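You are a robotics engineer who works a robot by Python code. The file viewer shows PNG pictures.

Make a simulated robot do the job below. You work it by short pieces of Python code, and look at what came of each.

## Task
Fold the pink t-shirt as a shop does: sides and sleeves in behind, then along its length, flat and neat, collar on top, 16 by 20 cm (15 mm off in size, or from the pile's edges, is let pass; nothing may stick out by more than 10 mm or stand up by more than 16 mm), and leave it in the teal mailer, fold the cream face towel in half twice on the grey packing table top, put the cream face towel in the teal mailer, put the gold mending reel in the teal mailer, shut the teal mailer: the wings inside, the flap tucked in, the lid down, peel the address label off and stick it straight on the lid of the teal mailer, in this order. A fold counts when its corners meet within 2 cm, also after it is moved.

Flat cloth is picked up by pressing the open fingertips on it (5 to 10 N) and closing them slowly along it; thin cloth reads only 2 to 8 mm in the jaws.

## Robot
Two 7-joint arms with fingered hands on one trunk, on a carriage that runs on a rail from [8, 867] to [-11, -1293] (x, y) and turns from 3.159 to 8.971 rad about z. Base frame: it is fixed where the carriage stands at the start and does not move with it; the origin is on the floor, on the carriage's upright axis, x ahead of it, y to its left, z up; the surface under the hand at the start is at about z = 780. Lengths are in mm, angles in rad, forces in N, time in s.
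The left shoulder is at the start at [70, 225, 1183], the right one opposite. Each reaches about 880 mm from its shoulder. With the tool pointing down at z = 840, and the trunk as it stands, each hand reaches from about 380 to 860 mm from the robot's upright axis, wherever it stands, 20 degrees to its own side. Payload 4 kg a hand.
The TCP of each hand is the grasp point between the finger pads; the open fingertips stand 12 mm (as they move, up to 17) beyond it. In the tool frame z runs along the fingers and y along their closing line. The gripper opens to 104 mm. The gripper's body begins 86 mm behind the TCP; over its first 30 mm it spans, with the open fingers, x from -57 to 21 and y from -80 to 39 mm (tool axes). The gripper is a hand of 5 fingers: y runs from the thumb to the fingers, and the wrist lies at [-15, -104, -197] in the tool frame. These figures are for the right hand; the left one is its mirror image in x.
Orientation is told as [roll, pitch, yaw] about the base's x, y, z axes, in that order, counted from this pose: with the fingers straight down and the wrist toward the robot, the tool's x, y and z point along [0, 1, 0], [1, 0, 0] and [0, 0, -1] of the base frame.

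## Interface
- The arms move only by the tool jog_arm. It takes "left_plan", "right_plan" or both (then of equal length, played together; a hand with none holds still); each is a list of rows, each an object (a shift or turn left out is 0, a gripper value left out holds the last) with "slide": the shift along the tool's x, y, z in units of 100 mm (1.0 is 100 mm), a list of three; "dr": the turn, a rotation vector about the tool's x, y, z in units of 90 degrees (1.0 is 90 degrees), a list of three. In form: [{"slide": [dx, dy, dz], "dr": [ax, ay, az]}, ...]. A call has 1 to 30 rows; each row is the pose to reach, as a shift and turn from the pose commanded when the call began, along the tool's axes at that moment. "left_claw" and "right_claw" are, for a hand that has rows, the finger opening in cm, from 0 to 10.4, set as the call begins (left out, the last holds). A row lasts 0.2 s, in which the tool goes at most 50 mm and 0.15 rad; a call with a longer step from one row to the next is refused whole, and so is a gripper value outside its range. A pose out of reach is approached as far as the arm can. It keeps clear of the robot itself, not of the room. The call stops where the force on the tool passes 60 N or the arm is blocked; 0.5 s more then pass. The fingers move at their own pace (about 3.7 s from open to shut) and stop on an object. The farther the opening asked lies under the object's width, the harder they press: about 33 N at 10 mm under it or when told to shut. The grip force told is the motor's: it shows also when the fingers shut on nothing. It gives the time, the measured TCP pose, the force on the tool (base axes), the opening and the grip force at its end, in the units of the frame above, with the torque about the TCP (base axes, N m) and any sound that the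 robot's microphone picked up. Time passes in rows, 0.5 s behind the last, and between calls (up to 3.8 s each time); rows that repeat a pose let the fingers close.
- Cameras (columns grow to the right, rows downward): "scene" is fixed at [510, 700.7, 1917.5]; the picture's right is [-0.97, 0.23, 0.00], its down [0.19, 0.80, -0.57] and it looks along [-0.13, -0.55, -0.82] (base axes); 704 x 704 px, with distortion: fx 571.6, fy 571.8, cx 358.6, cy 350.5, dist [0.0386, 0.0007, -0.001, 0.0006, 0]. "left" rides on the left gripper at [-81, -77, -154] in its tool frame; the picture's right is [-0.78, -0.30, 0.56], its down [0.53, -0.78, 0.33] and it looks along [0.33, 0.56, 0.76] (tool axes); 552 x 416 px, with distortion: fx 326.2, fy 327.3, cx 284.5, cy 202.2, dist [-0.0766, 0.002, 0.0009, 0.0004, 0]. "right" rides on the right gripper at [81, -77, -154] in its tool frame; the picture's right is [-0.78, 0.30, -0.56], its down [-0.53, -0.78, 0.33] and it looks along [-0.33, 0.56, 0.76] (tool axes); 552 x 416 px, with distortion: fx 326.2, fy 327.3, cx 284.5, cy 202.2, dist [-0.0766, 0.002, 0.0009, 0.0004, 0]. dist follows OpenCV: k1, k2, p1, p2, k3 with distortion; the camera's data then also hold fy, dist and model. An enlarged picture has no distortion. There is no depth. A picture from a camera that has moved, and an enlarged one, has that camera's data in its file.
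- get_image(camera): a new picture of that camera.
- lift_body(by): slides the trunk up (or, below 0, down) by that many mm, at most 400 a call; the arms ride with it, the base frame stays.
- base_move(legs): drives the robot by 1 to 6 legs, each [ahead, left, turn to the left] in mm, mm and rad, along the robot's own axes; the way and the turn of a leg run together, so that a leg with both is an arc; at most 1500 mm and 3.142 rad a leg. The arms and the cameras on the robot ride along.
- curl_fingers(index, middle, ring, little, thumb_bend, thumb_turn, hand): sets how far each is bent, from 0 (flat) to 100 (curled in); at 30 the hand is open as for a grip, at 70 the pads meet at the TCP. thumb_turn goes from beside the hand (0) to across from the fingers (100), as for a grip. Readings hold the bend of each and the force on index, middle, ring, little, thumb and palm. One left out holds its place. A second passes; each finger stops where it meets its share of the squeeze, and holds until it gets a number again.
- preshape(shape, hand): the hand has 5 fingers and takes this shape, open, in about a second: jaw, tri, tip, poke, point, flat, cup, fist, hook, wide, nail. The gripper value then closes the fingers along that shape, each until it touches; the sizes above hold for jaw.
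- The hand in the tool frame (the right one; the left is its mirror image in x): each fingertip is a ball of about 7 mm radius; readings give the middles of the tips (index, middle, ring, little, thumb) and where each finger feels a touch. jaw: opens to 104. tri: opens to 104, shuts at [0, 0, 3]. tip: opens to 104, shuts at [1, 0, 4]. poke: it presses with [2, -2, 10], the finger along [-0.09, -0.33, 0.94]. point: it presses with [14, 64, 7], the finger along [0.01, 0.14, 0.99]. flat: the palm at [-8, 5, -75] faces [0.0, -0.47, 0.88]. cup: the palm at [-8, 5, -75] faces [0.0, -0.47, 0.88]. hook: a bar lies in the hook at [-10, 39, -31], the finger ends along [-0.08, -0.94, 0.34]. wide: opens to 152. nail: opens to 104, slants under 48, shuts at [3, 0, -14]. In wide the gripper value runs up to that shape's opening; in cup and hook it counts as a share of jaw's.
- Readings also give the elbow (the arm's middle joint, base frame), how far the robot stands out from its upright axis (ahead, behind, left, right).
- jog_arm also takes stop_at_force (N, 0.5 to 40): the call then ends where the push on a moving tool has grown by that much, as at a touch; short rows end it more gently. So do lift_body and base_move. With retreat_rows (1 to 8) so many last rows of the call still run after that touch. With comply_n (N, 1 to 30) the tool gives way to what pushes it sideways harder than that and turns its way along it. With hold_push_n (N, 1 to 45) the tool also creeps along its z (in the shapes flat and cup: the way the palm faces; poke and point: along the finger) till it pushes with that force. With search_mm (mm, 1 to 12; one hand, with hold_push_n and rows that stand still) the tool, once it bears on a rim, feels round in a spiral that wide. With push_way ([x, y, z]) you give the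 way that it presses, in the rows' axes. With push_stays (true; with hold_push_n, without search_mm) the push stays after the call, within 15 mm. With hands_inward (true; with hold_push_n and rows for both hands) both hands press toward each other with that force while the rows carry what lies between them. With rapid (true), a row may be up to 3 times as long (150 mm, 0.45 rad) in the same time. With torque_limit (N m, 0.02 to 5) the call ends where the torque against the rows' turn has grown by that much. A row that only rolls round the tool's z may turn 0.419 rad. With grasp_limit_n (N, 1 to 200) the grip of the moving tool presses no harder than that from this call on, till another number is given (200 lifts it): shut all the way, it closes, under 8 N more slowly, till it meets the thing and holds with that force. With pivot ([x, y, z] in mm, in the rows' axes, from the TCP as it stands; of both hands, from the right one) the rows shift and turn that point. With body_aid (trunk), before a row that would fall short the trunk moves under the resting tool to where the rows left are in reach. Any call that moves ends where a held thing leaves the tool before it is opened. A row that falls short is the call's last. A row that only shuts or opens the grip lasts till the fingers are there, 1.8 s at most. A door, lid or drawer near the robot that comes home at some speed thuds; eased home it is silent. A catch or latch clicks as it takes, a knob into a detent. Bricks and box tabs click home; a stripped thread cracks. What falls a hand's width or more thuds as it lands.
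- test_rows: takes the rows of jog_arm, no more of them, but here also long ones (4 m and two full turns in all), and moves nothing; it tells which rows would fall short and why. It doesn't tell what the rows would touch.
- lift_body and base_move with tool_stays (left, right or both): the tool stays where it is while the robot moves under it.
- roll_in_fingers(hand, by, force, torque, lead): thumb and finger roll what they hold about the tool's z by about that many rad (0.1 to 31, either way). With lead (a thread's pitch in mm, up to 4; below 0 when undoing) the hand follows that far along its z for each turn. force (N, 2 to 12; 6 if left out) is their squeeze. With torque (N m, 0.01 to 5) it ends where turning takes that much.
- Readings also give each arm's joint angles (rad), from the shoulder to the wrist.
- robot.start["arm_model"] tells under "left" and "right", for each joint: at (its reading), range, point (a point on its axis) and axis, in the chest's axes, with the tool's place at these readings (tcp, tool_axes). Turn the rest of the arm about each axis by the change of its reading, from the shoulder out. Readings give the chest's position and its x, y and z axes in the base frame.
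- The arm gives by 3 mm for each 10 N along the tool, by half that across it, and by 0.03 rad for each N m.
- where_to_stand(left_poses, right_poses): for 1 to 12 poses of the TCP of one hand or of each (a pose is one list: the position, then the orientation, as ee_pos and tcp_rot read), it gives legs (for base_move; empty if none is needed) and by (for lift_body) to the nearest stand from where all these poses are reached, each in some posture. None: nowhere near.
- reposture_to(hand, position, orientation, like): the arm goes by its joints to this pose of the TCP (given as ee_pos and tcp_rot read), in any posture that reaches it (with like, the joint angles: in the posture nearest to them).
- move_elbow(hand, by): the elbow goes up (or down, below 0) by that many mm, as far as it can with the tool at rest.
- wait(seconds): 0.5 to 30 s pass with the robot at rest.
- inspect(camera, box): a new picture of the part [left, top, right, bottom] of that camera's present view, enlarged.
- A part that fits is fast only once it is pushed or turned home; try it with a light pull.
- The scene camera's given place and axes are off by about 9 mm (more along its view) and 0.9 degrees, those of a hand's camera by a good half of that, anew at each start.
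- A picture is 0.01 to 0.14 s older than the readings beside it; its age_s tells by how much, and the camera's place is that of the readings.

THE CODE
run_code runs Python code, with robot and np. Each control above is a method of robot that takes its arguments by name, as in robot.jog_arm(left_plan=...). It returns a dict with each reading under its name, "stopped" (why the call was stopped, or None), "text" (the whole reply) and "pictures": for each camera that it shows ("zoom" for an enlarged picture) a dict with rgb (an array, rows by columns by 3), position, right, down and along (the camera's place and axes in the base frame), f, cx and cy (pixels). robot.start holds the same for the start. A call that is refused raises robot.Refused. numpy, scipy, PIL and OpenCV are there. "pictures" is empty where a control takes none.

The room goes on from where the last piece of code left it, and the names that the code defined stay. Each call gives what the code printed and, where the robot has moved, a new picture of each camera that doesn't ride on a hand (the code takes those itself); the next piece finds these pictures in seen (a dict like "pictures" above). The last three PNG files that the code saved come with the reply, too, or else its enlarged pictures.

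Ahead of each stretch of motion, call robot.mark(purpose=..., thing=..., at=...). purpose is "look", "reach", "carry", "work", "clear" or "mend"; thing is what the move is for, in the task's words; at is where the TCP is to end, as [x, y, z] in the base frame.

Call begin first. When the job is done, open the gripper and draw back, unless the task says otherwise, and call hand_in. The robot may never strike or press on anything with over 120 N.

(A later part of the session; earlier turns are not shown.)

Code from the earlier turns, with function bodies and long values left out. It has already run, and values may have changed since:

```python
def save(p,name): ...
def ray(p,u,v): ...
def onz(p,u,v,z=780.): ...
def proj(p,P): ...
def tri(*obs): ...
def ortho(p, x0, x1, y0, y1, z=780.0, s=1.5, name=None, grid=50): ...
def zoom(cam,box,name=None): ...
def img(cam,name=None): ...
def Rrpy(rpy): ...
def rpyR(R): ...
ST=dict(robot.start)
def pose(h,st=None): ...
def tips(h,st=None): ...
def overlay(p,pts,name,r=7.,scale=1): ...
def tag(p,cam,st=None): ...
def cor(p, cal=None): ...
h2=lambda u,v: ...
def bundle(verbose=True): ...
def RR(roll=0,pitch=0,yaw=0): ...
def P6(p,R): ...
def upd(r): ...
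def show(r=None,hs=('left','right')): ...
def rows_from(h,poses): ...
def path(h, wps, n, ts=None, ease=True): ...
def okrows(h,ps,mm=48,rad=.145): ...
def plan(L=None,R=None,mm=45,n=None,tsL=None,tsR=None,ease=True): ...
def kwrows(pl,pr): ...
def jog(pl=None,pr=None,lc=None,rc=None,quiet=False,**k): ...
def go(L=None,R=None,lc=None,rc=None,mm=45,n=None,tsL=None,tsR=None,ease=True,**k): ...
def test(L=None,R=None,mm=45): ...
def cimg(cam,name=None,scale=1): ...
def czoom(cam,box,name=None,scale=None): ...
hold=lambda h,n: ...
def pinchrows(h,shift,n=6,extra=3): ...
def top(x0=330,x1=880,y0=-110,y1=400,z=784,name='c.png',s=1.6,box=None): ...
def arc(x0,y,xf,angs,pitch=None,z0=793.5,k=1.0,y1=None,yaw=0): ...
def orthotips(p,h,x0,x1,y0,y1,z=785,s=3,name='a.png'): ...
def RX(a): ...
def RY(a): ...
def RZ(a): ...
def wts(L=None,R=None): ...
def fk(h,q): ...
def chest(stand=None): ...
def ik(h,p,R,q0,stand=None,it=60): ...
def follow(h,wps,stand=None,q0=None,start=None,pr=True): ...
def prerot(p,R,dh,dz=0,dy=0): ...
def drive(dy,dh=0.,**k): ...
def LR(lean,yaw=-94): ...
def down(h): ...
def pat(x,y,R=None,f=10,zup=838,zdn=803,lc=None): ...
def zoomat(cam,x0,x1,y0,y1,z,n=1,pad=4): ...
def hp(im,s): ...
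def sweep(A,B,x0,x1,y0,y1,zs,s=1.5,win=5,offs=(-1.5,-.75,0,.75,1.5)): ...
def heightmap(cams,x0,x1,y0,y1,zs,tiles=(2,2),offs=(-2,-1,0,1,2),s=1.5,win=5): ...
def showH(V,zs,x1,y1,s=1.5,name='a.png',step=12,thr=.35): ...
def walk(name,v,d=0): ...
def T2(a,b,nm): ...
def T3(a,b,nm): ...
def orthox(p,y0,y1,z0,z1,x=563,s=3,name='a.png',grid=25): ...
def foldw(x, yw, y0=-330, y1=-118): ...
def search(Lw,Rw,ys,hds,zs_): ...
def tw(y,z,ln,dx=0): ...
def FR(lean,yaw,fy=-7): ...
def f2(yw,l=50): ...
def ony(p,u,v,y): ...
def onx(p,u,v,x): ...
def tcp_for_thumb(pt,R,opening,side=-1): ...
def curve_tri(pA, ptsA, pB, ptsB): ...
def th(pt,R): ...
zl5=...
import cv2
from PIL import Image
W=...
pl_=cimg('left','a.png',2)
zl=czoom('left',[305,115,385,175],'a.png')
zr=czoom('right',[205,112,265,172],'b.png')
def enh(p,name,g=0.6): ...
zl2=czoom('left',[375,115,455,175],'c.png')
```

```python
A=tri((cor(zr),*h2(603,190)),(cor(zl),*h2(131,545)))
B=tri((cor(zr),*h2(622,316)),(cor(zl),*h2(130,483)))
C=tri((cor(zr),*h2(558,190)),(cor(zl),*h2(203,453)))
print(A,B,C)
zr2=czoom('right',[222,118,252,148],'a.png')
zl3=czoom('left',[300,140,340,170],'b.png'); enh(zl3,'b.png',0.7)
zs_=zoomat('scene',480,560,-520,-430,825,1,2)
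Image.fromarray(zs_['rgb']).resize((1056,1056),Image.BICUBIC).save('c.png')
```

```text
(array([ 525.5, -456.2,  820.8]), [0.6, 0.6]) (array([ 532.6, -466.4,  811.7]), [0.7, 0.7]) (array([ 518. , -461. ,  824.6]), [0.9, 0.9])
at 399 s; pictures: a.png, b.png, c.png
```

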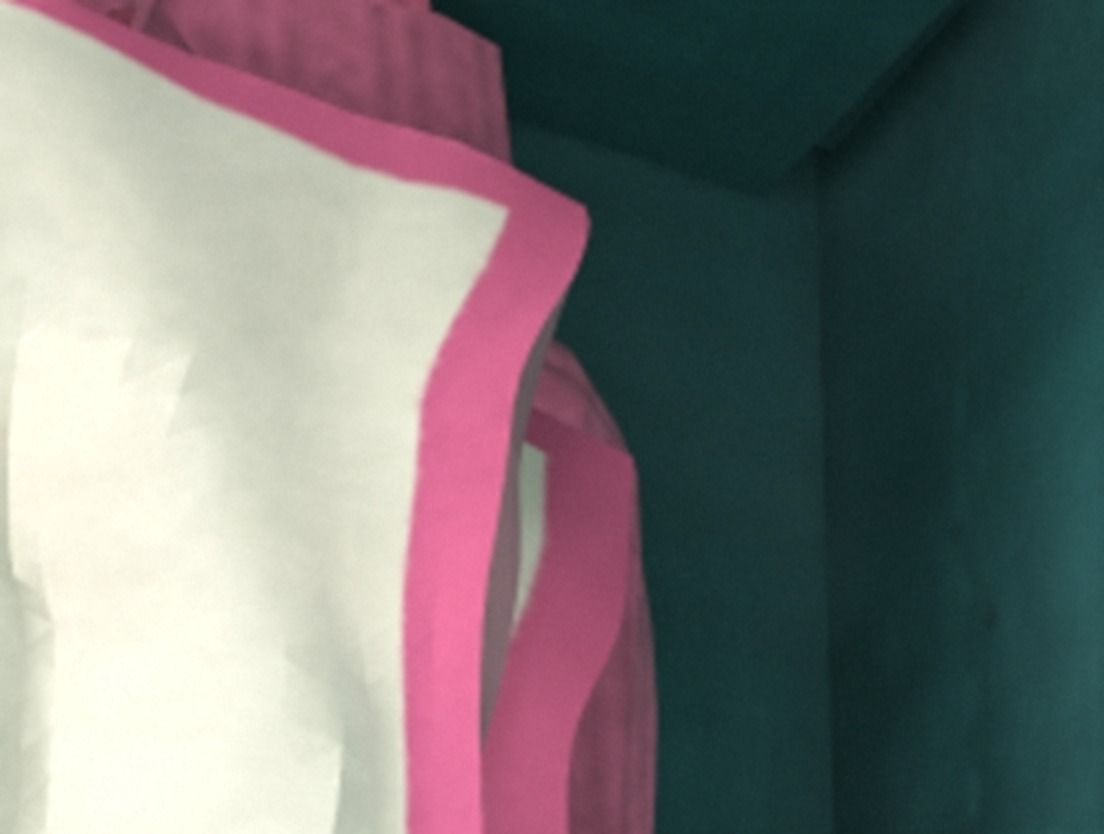

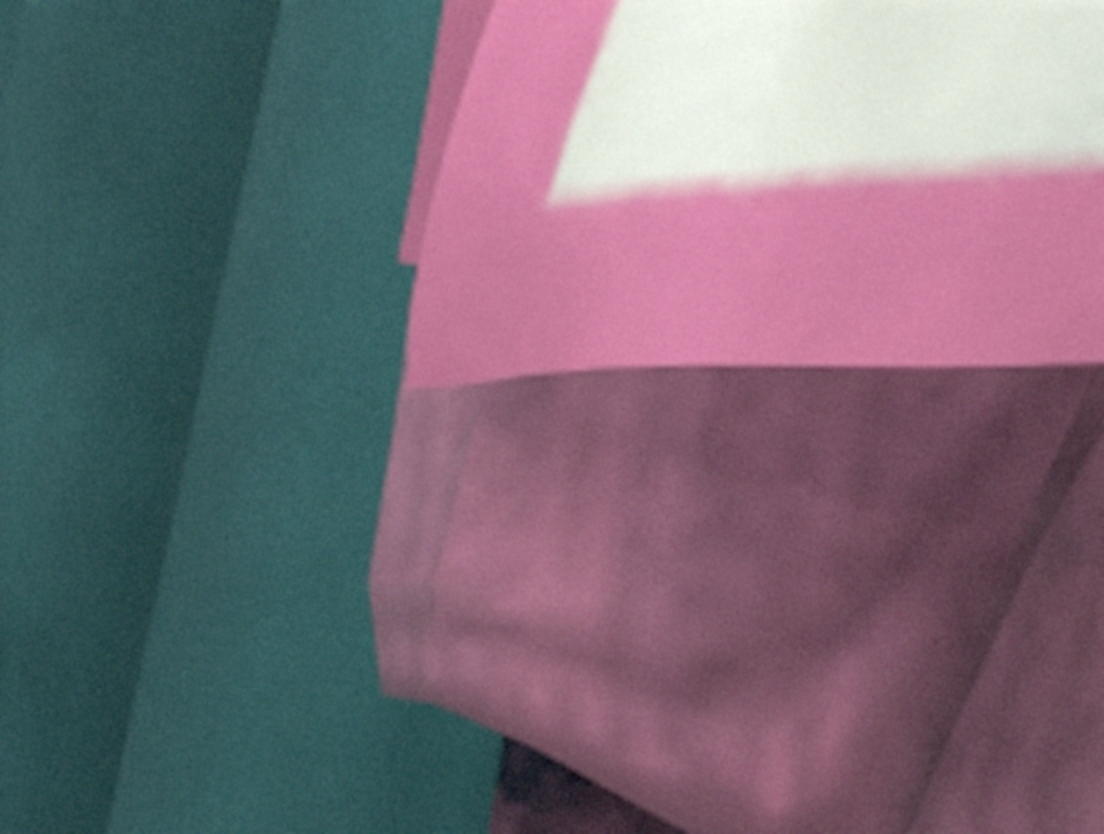

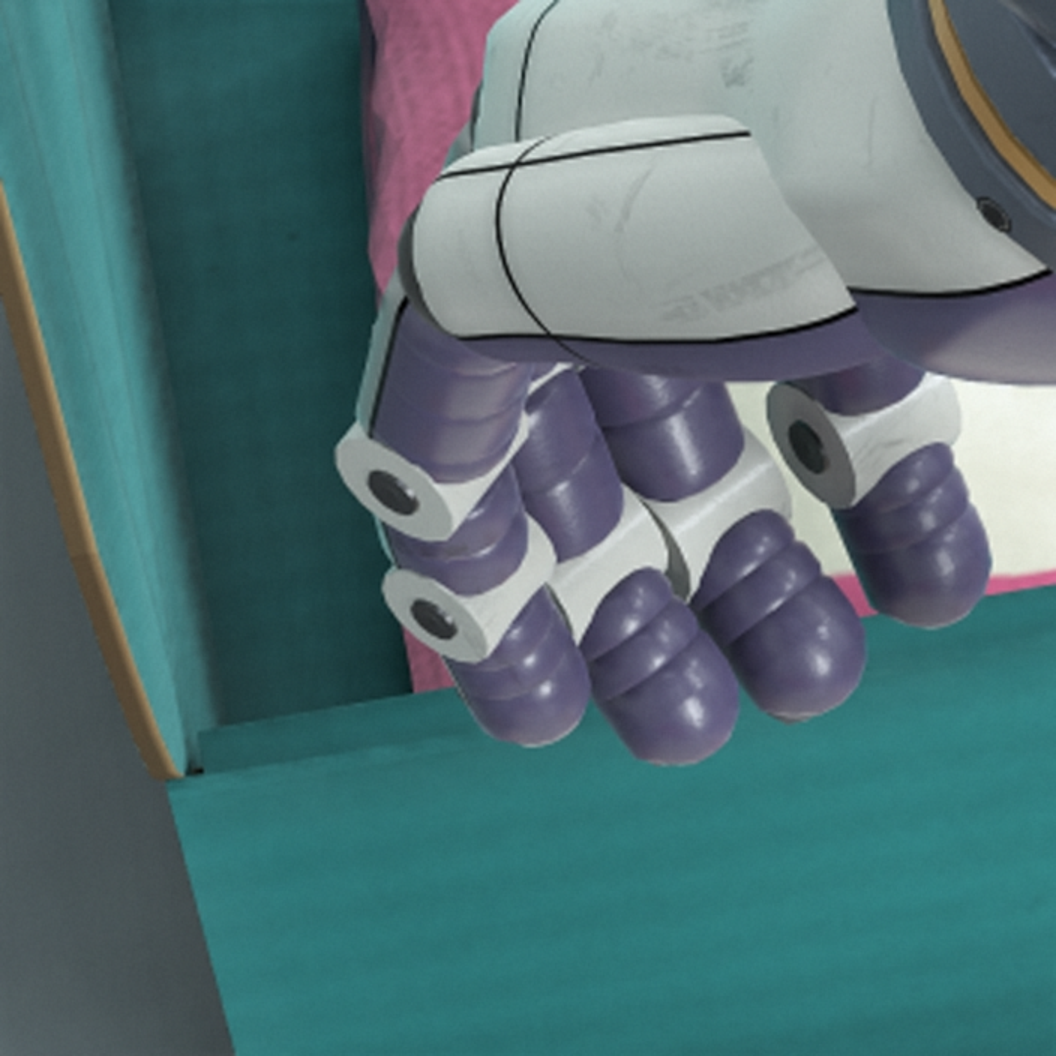

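```python
enh(zl5,'a.png',0.5)
print(cor(zl5)['position'], zl5['rgb'].shape)
for P in [A[0],B[0]]:
    print(proj(cor(zl5),P)[0]*2)
names=[k for k,v in globals().items() if isinstance(v,dict) and 'rgb' in v]
print([(k,np.round(globals()[k]['position']).astype(int).tolist()) for k in names][-40:])
```

```text
[ 404.6 -354.2  959. ] (417, 552, 3)
[[125.5 797.7]]
[[132.3 772.7]]
[('S1', [510, 701, 1918]), ('L2', [661, 249, 979]), ('R2', [731, 150, 979]), ('L3', [383, -583, 1027]), ('R3', [313, -768, 1225]), ('Zh', [510, 701, 1918]), ('Rh_', [426, -35, 1004]), ('L4', [538, 411, 903]), ('pr', [316, -404, 1098]), ('Za', [355, -497, 1084]), ('Zb', [313, -769, 1225]), ('Zc', [510, 701, 1918]), ('c', [487, 37, 916]), ('cs', [503, 691, 1901]), ('M_R', [313, -769, 1225]), ('M_L', [381, -359, 1181]), ('M_S', [510, 701, 1918]), ('M1', [313, -769, 1225]), ('M2', [313, -769, 1225]), ('M3', [381, -359, 1181]), ('s5', [503, 691, 1901]), ('r1', [304, -420, 1261]), ('pl_', [357, -319, 1075]), ('zr', [310, -770, 1225]), ('zl', [357, -319, 1075]), ('zo', [383, -583, 1027]), ('zb0', [313, -769, 1225]), ('zs1', [503, 691, 1901]), ('zs3', [503, 691, 1901]), ('zl3', [357, -319, 1075]), ('zl4', [353, -641, 1058]), ('zlA', [478, -28, 961]), ('zl5', [405, -352, 961]), ('zA', [311, -769, 1225]), ('zB', [310, -770, 1225]), ('zr4', [310, -769, 1225]), ('pr_', [310, -770, 1225]), ('zs_', [503, 691, 1901]), ('zl2', [357, -319, 1075]), ('zr2', [310, -770, 1225])]
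at 399 s; pictures: a.png
```

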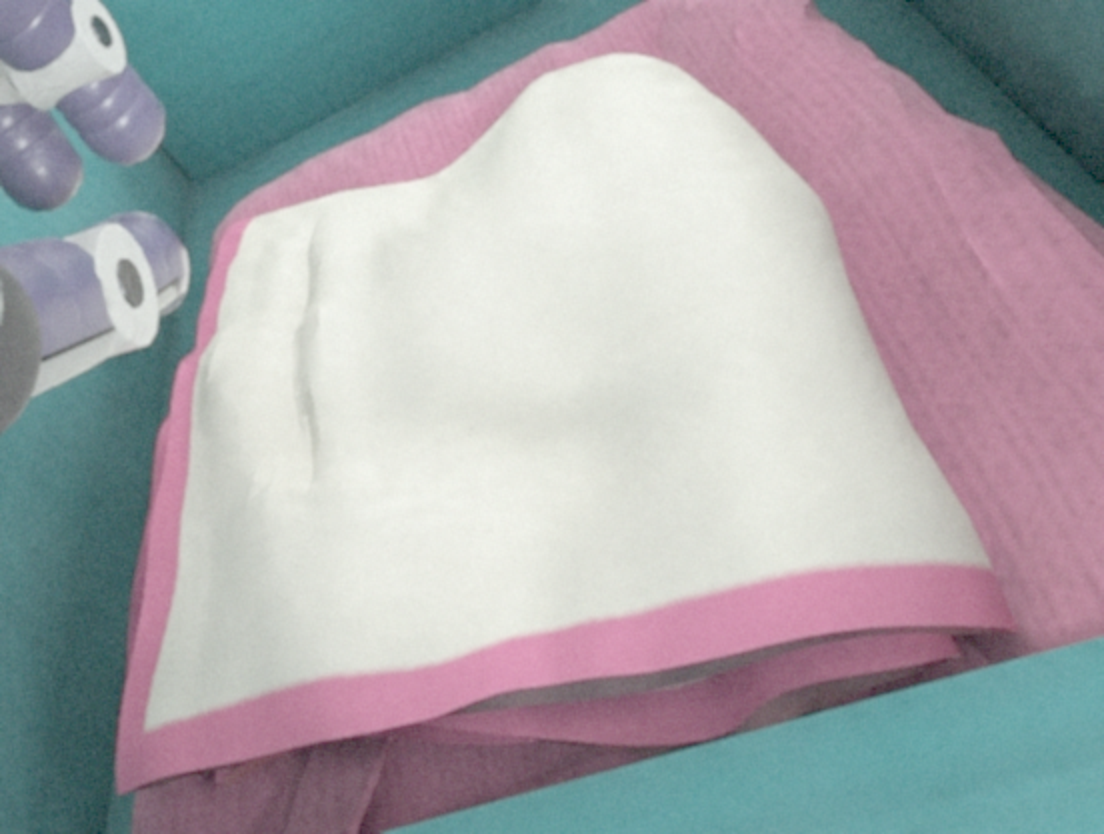

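```python
for z in [810,814,818]:
    P=onz(cor(zl5),*h2(215,782),z); print(z,P,np.linalg.norm(P-A[0]),np.linalg.norm(P-B[0]), proj(cor(zl),P)[0]*2)
im=zl5['rgb'][330:417,40:300].astype(float)/255
im=((im-0.03).clip(0,1)**0.55*1.25*255).clip(0,255).astype(np.uint8)
Image.fromarray(im).resize((1300,435),Image.BICUBIC).save('a.png')
```

```text
810 [ 517.5 -462.2  810. ] 14.73523830135867 15.778626083137008 [[314.4 526.9]]
814 [ 514.4 -459.3  814. ] 13.361232955208823 19.607869360514506 [[319.8 535.2]]
818 [ 511.4 -456.4  818. ] 14.391151994831997 24.231373300249086 [[325.3 543.8]]
at 399 s; pictures: a.png
```

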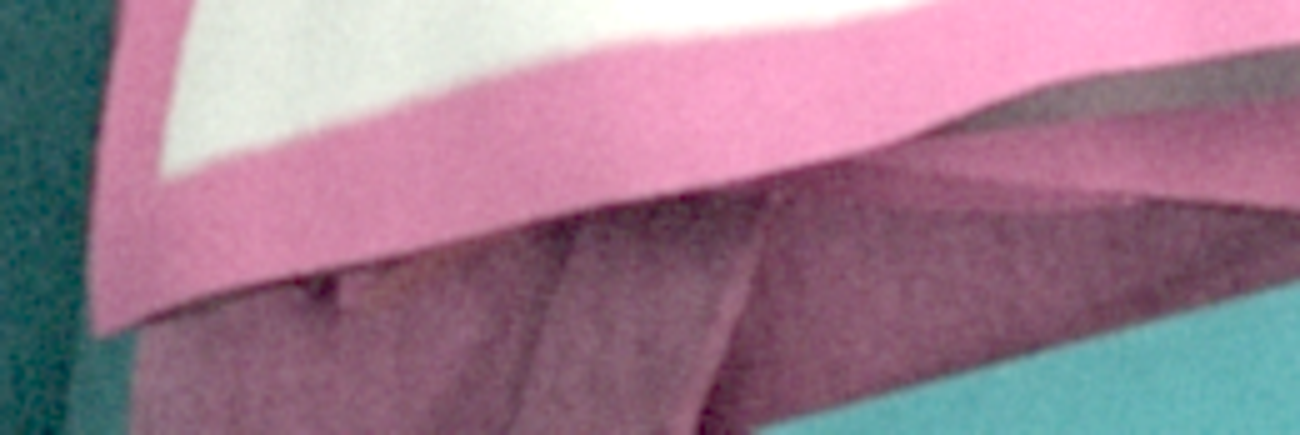

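```python
zr=czoom('right',[135,80,205,135],'a.png')
zrb=czoom('right',[180,90,250,145],'b.png')
zl=czoom('left',[420,110,510,180],'c.png'); enh(zl,'c.png',0.7)
```

```text
at 399 s; pictures: a.png, b.png, c.png
```

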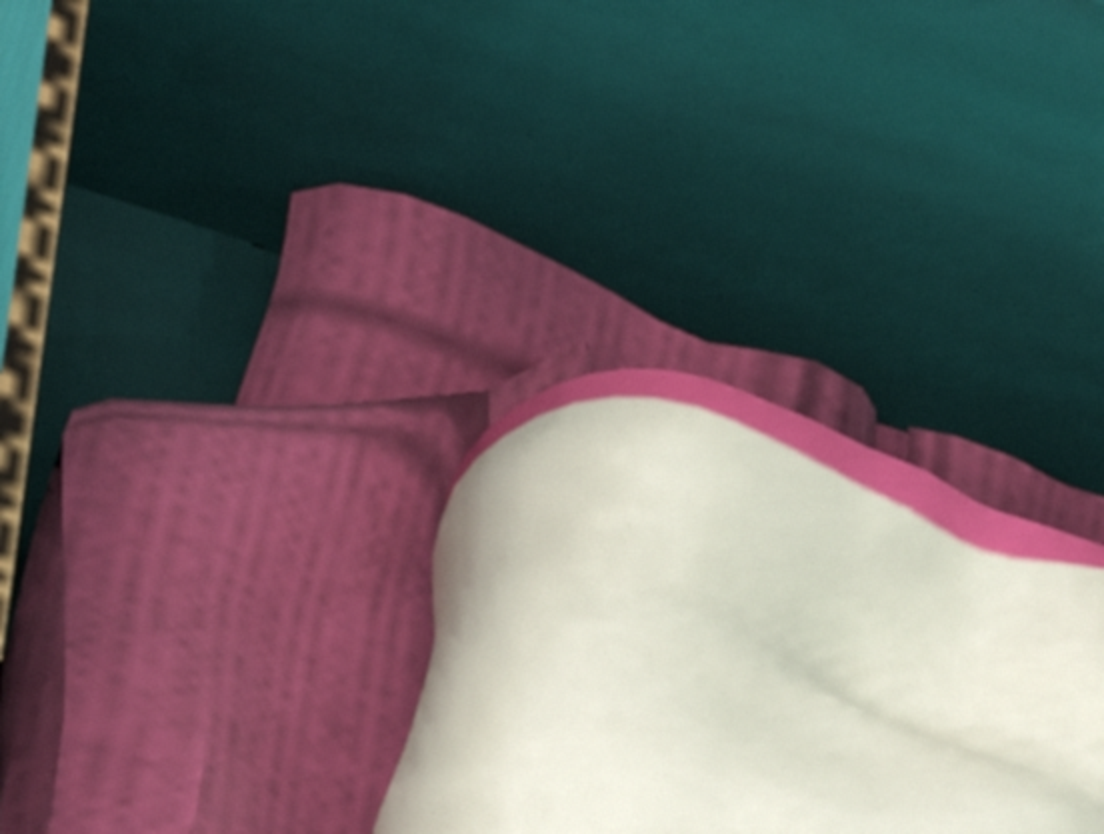

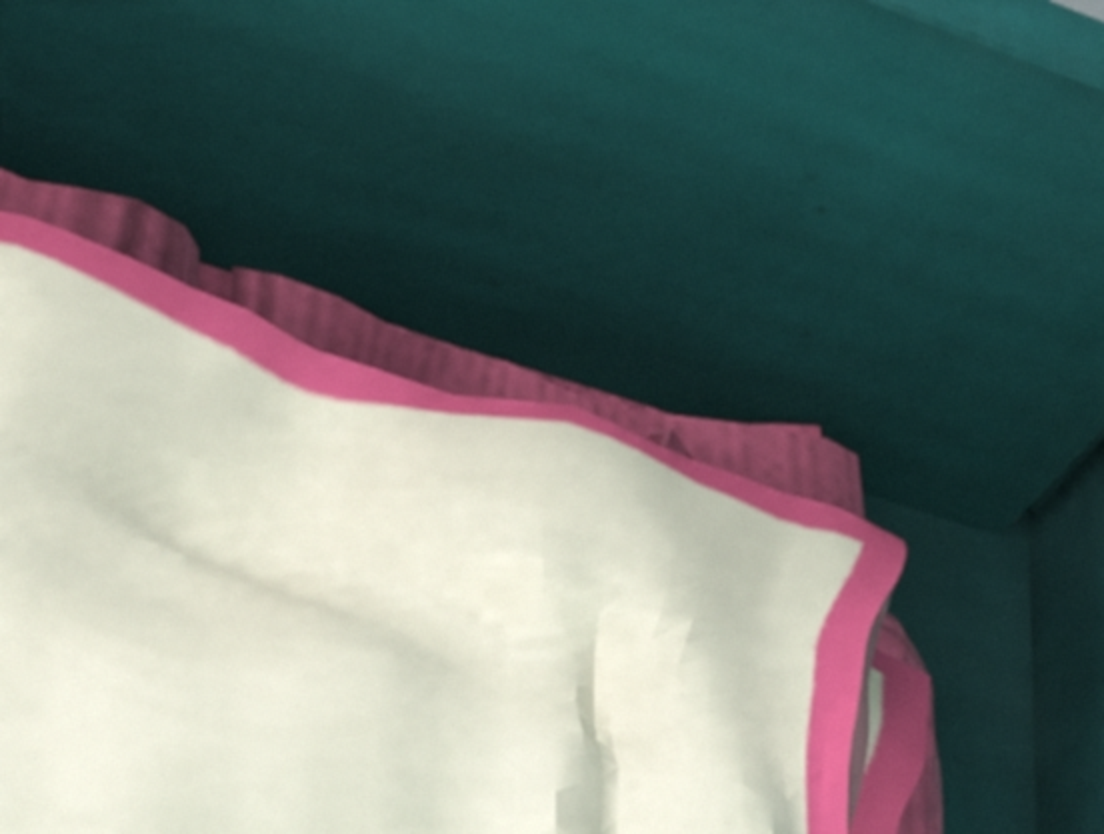

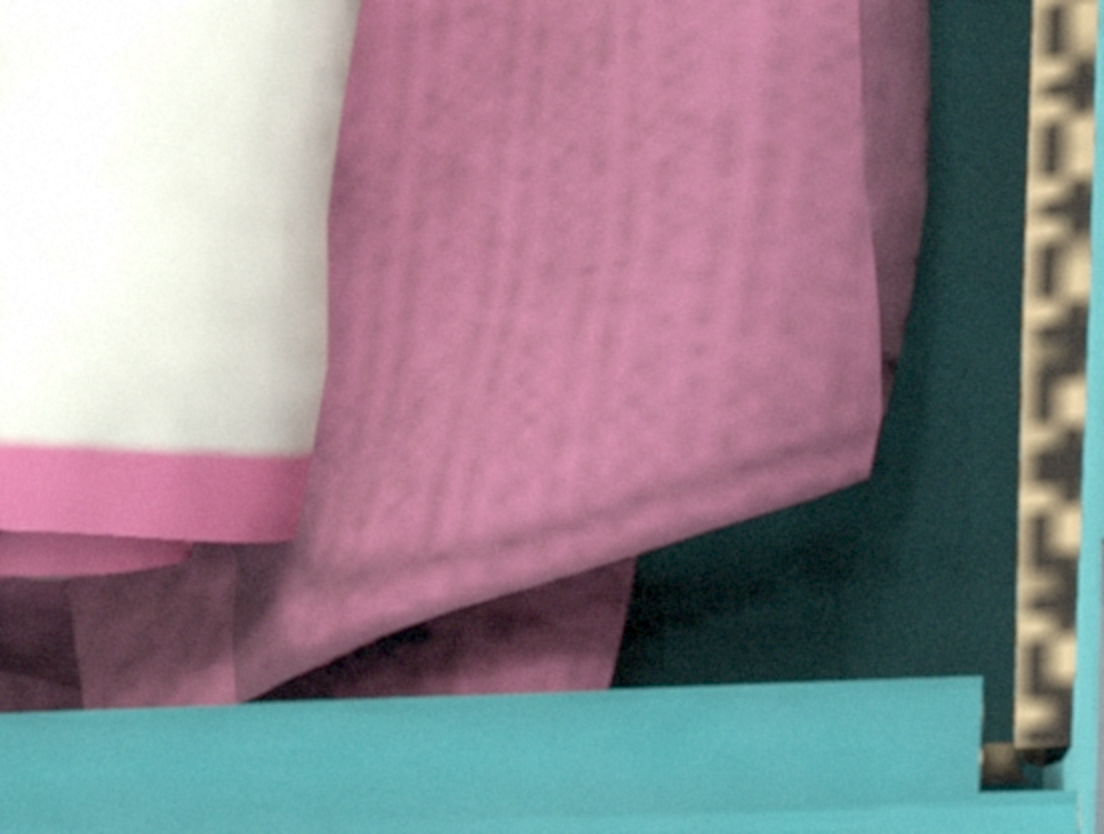

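```python
print('shoulder',tri((cor(zr),*h2(72,412)),(cor(zl),*h2(870,480))))
print('collar base',tri((cor(zr),*h2(490,392)),(cor(zl),*h2(237,705))))
for z in [806,810]: print('collar tip',z,onz(cor(zr),*h2(590,342),z), onz(cor(zrb),*h2(672,425),z))
print('wall base',onz(cor(zr),*h2(70,185),784),onz(cor(zr),*h2(275,250),784),onz(cor(zrb),*h2(865,497),784),onz(cor(zrb),*h2(1000,528),784))
for (p,u,v) in [(zr,292,192),(zr,340,183),(zr,410,194),(zr,560,270),(zr,700,342),(zr,810,360),(zr,876,425),(zr,940,432),(zrb,400,325),(zrb,660,412),(zrb,820,425),(zrb,858,455)]:
    print((u,v),[np.round(onz(cor(p),*h2(u,v),z)[:2],1).tolist() for z in (790,796,802)])
```

```text
shoulder (array([ 371.5, -459.5,  797.7]), [0.5, 0.5])
collar base (array([ 410.5, -443.5,  799.7]), [0.5, 0.5])
collar tip 806 [ 418.2 -438.4  806. ] [ 503.1 -439.   806. ]
collar tip 810 [ 417.2 -441.5  810. ] [ 501.3 -442.2  810. ]
wall base [ 370.1 -421.6  784. ] [ 390.5 -421.7  784. ] [ 538.2 -423.2  784. ] [ 556.7 -421.5  784. ]
(292, 192) [[390.5, -418.4], [389.5, -423.3], [388.5, -428.2]]
(340, 183) [[395.2, -415.3], [394.1, -420.2], [393.0, -425.1]]
(410, 194) [[402.3, -413.7], [401.1, -418.7], [399.9, -423.7]]
(560, 270) [[418.4, -417.4], [417.0, -422.3], [415.6, -427.2]]
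(700, 342) [[433.9, -421.0], [432.2, -425.8], [430.6, -430.7]]
(810, 360) [[446.1, -418.7], [444.3, -423.5], [442.5, -428.4]]
(876, 425) [[453.9, -424.6], [452.0, -429.4], [450.1, -434.2]]
(940, 432) [[461.3, -422.8], [459.2, -427.7], [457.2, -432.5]]
(400, 325) [[477.1, -424.3], [474.9, -429.1], [472.6, -433.9]]
(660, 412) [[508.8, -425.0], [506.1, -429.8], [503.5, -434.6]]
(820, 425) [[529.4, -419.6], [526.4, -424.5], [523.5, -429.4]]
(858, 455) [[534.4, -422.2], [531.3, -427.0], [528.3, -431.9]]
at 399 s; pictures: none, as the robot has not moved
```

```python
import dis
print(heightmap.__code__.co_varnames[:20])
zs=np.arange(786,846,1.5)
V=heightmap(['left','right'],362,560,-640,-430,zs,tiles=(2,2))
showH(V,zs,560,-430,name='a.png')
```

```text
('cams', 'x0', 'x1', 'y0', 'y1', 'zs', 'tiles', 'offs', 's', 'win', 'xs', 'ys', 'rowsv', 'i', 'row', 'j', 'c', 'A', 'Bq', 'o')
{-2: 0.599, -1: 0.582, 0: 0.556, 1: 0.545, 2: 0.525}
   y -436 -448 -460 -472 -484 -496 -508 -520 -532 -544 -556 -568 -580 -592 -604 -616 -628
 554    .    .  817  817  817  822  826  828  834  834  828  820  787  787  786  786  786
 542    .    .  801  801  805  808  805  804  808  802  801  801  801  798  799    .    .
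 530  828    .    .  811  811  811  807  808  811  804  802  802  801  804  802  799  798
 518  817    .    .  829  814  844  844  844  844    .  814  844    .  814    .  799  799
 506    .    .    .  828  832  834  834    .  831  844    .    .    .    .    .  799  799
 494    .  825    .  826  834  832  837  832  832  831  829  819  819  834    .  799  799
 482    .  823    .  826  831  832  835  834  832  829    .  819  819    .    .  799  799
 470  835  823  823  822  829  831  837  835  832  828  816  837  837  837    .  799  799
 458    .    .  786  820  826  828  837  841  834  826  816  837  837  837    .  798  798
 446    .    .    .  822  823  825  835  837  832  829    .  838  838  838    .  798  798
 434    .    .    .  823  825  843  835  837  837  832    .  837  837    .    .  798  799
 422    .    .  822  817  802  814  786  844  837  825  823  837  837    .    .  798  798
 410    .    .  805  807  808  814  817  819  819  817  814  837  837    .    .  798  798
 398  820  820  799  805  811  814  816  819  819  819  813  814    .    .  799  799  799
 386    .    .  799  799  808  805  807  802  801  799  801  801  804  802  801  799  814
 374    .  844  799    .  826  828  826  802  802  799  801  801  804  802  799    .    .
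at 399 s; pictures: a.png
```

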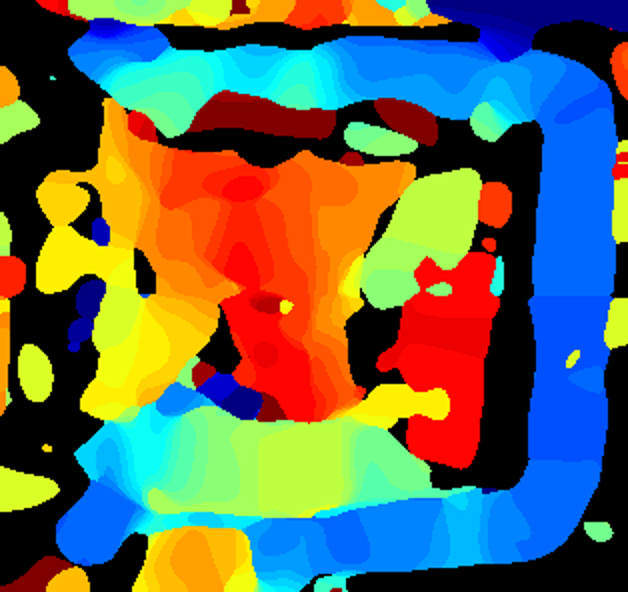

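```python
zr=czoom('right',[130,105,220,220],'a.png')
zl=czoom('left',[400,0,520,165],'b.png')
def ce(p,name):
    im=p['rgb']; lab=cv2.cvtColor(im,cv2.COLOR_RGB2LAB); cl=cv2.createCLAHE(3.0,(3,3)); lab[...,0]=cl.apply(lab[...,0])
    Image.fromarray(cv2.cvtColor(lab,cv2.COLOR_LAB2RGB)).resize((1104,834),Image.BICUBIC).save(name)
ce(zr,'a.png'); ce(zl,'b.png')
zs_=zoomat('scene',355,450,-640,-440,810,1,2)
Image.fromarray(zs_['rgb']).resize((1056,1056),Image.BICUBIC).save('c.png')
```

```text
at 399 s; pictures: a.png, b.png, c.png
```

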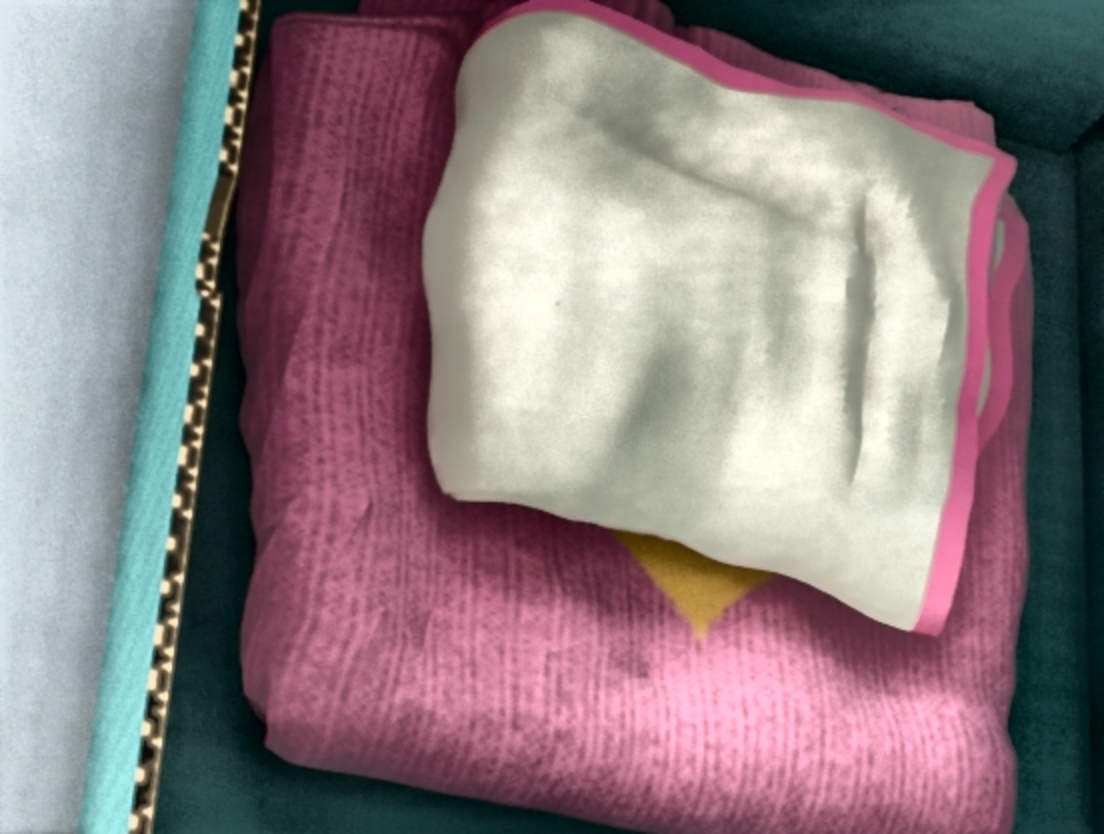

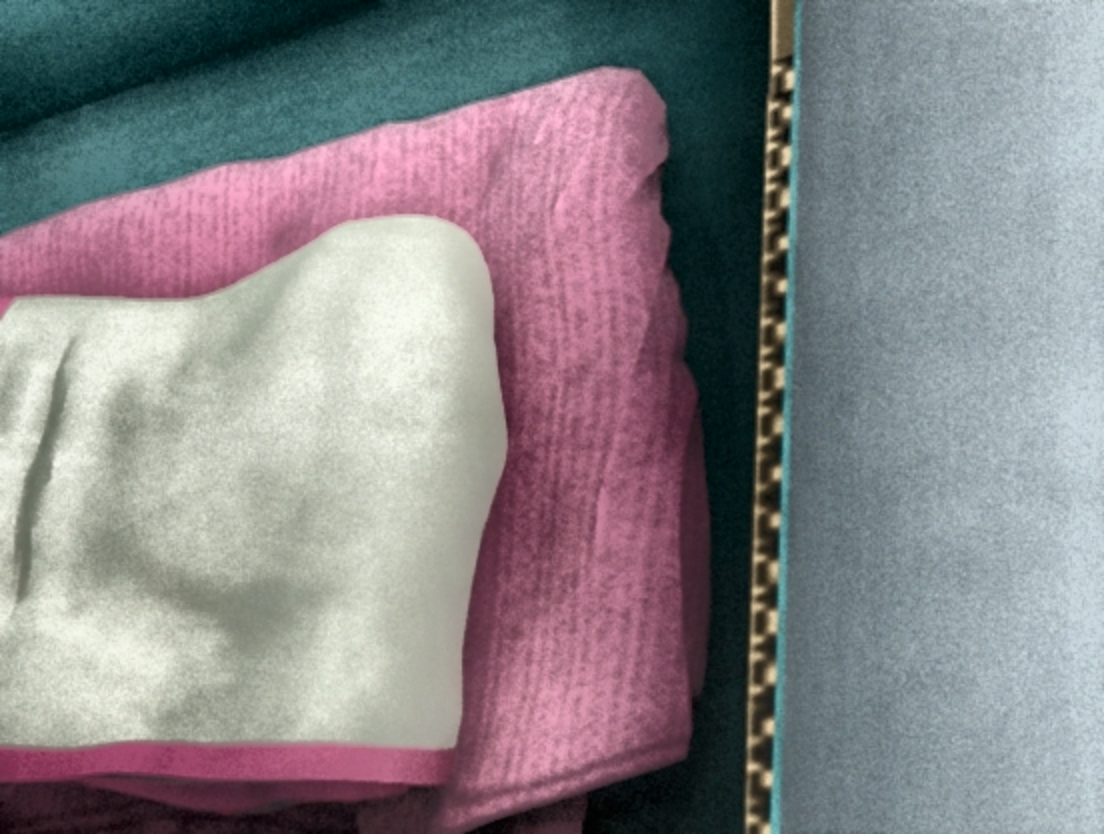

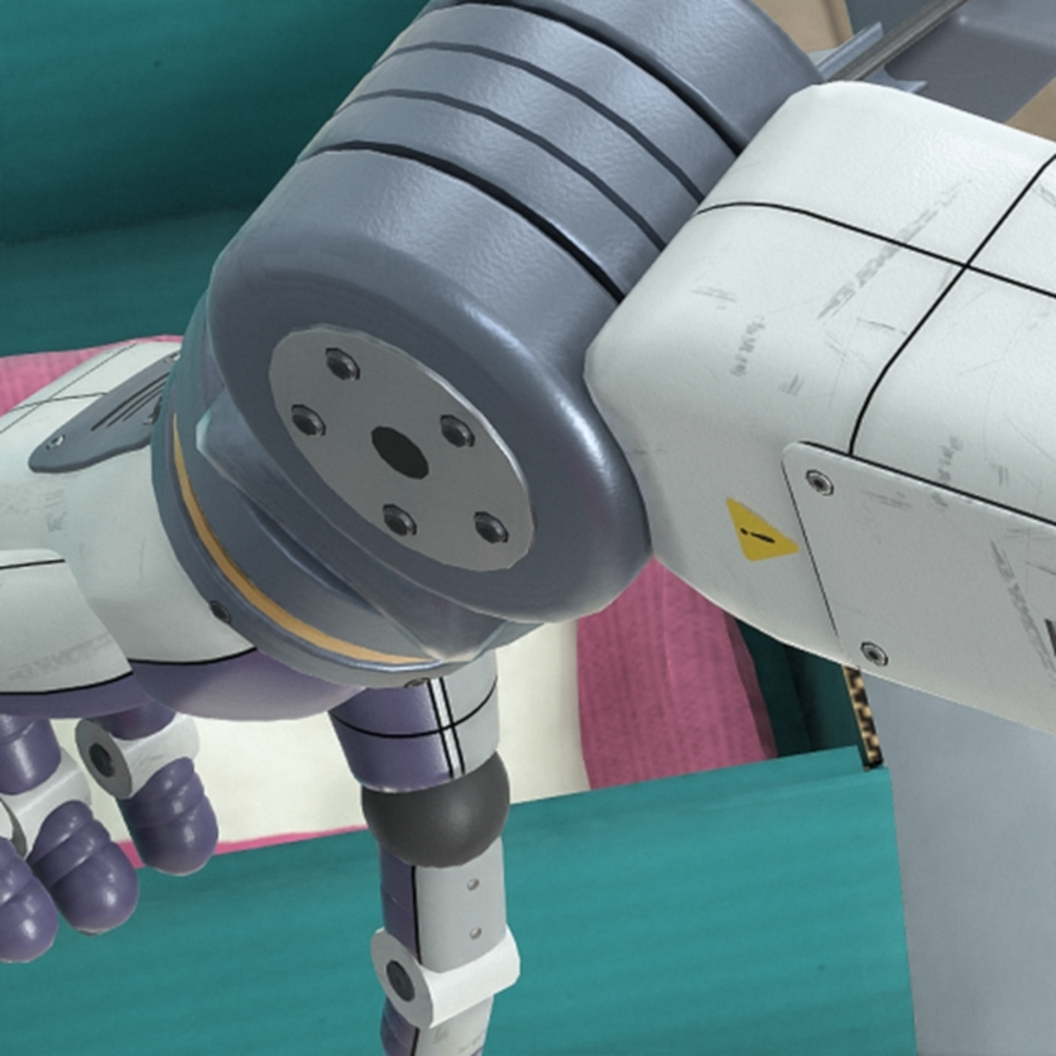

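```python
robot.mark(purpose='mend',thing='pink t-shirt',at=[400,-518,805])
r=robot.curl_fingers(index=0,middle=0,ring=0,little=0,thumb_bend=30,thumb_turn=100,hand='left'); upd(r)
p,Rm=pose('left')
T=np.array(ST['left_fingertips']); print(ST['left_bend']); print(np.round((T-p)@Rm,1))
zl=czoom('left',[305,115,385,175])
for uv in [(370,800),(490,797),(490,537),(670,537),(120,695),(335,800),(115,640)]:
    print(uv,np.round(onz(cor(zl),*h2(*uv),804),1))
```

```text
[21.0, 22.0, 21.0, 22.0, 34.0, 97.0]
[[-158.8 -605.5  924.8]
 [-142.8 -593.1  921.8]
 [-126.4 -583.5  928.8]
 [-116.3 -563.9  945.6]
 [-226.1 -492.5  919.5]]
(370, 800) [ 511.9 -442.9  804. ]
(490, 797) [ 502.1 -442.7  804. ]
(490, 537) [ 505.8 -463.9  804. ]
(670, 537) [ 491.2 -462.6  804. ]
(120, 695) [ 535.5 -452.8  804. ]
(335, 800) [ 514.9 -443.   804. ]
(115, 640) [ 537.  -457.6  804. ]
at 400 s; pictures: scene, 909_zoom.png
```

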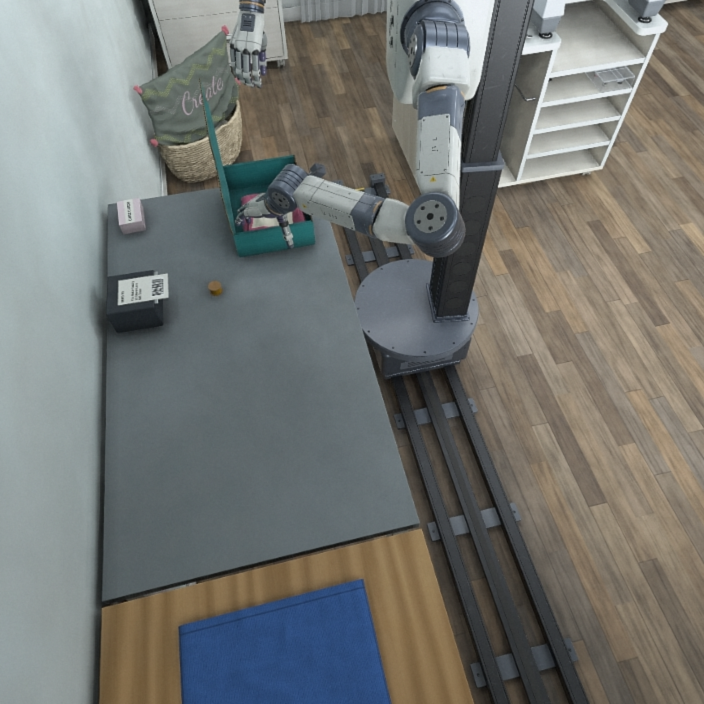

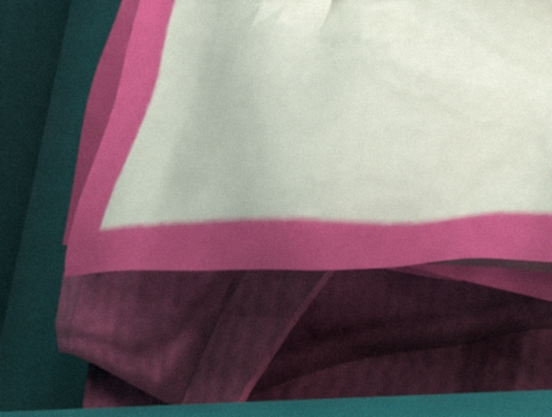

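```python
R90=RR(0,0,-90)
r=go(L=[(np.array([415,-480,905.]),RR(0,0,-82)),(np.array([398,-520,885.]),R90),(np.array([398,-520,828.]),R90)],mm=35)
print(ST['left_bend'],ST['left_fingertips']); print(tips('left'))
zr=czoom('right',[90,50,290,280],'a.png')
pl_=cimg('left','b.png',2)
```

```text
left [ 397.8 -518.8  827.6] [  0.2   0.2 -89.9] F [-0.1, -0.1, -0.1] open 118.4 grip 0.1 ff [0.1, 0.0, 0.0, 0.0, 0.1, 0.1] elbow [237.0, -148.0, 1047.0]
[18.0, 0.0, 1.0, 1.0, 32.0, 100.0] [[-11.0, 74.3, -5.1], [11.5, 106.2, -20.1], [32.9, 97.4, -23.7], [52.7, 76.5, -36.0], [0.5, -58.9, 1.6]]
[[ 386.9 -593.1  832.4]
 [ 409.4 -625.1  847.3]
 [ 430.8 -616.2  851. ]
 [ 450.5 -595.3  863.5]
 [ 398.2 -459.9  826.2]]
at 403 s; pictures: scene, a.png, b.png
```

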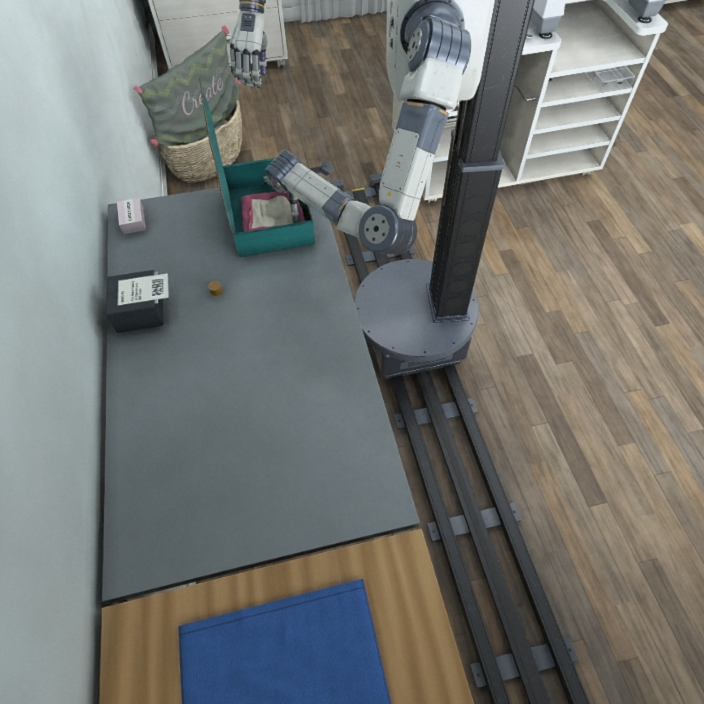

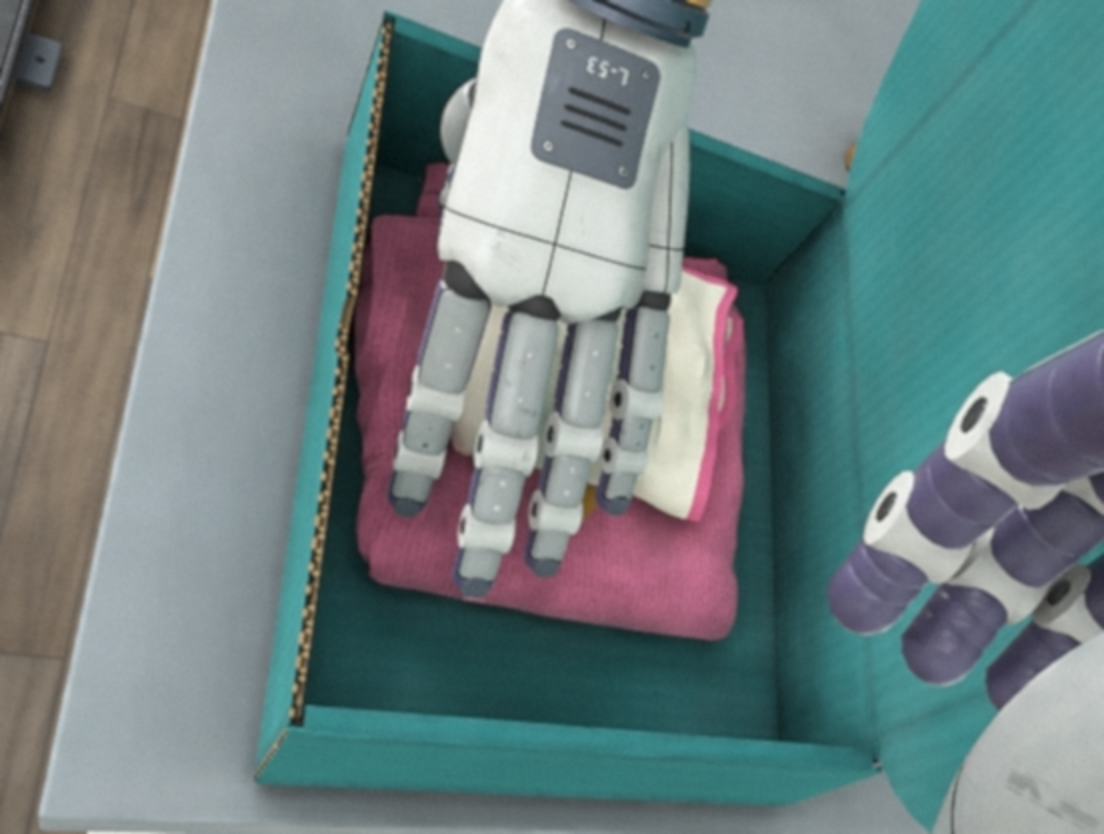

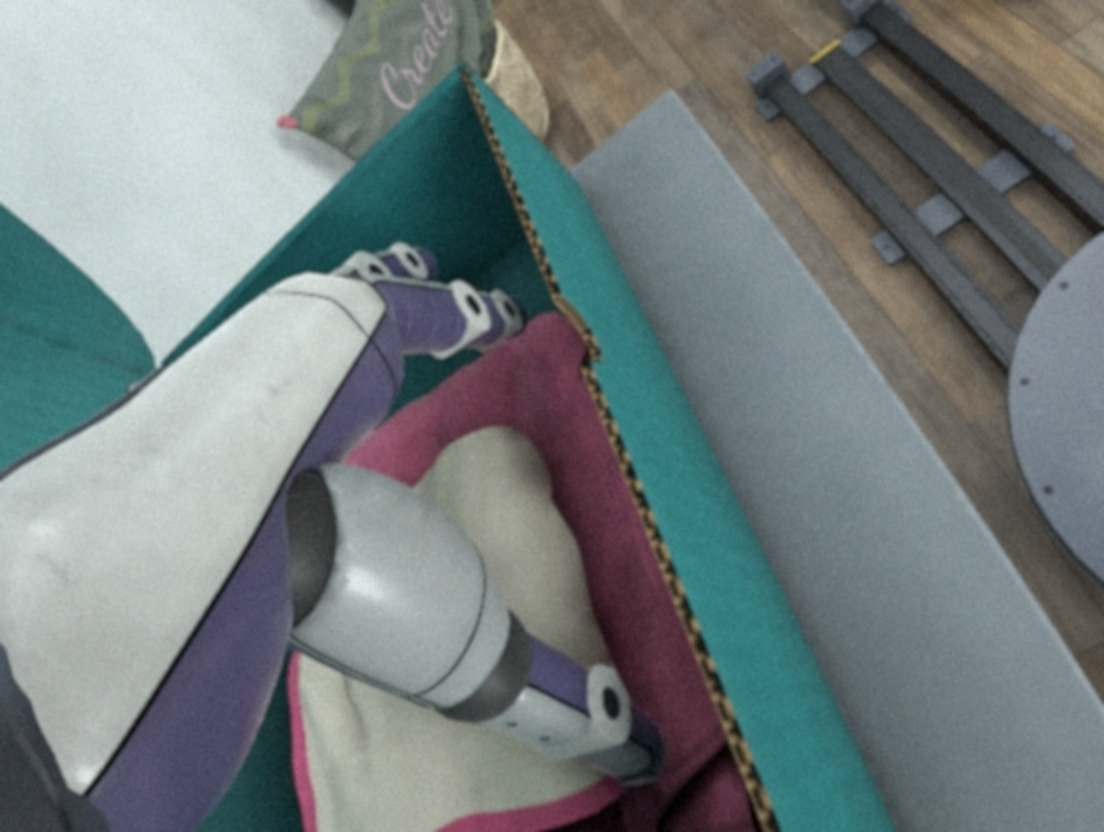

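```python
r=robot.curl_fingers(index=0,hand='left'); upd(r); print(ST['left_bend'])
r=go(L=[(np.array([398,-519,797.]),R90)],mm=4,ease=False,stop_at_force=2.5)
print(r['stopped']); print(ST['left_bend']); print(tips('left'))
zl=czoom('left',[250,300,405,416],'a.png')
```

```text
[18.0, 0.0, 1.0, 1.0, 32.0, 100.0]
STOPPED: stopped in row 8 (left hand): the force on the tool changed by as much as was asked; the commanded pose now lies on the row's line, as far along as the tool got
left [ 397.3 -519.1  798.1] [  0.1  -0.2 -90.4] F [-0.1, -0.1, 1.6] open 119.3 grip 0.1 ff [0.1, 0.0, 0.0, 0.0, 0.0, 0.1] elbow [232.0, -153.0, 1040.0]
stopped in row 8 (left hand): the force on the tool changed by as much as was asked; the commanded pose now lies on the row's line, as far along as the tool got
[18.0, 0.0, 1.0, 1.0, 31.0, 100.0]
[[ 387.7 -592.4  803.9]
 [ 408.  -625.3  818.6]
 [ 429.5 -616.6  822.3]
 [ 449.4 -595.8  834.5]
 [ 398.2 -460.2  796.3]]
at 407 s; pictures: scene, a.png
```

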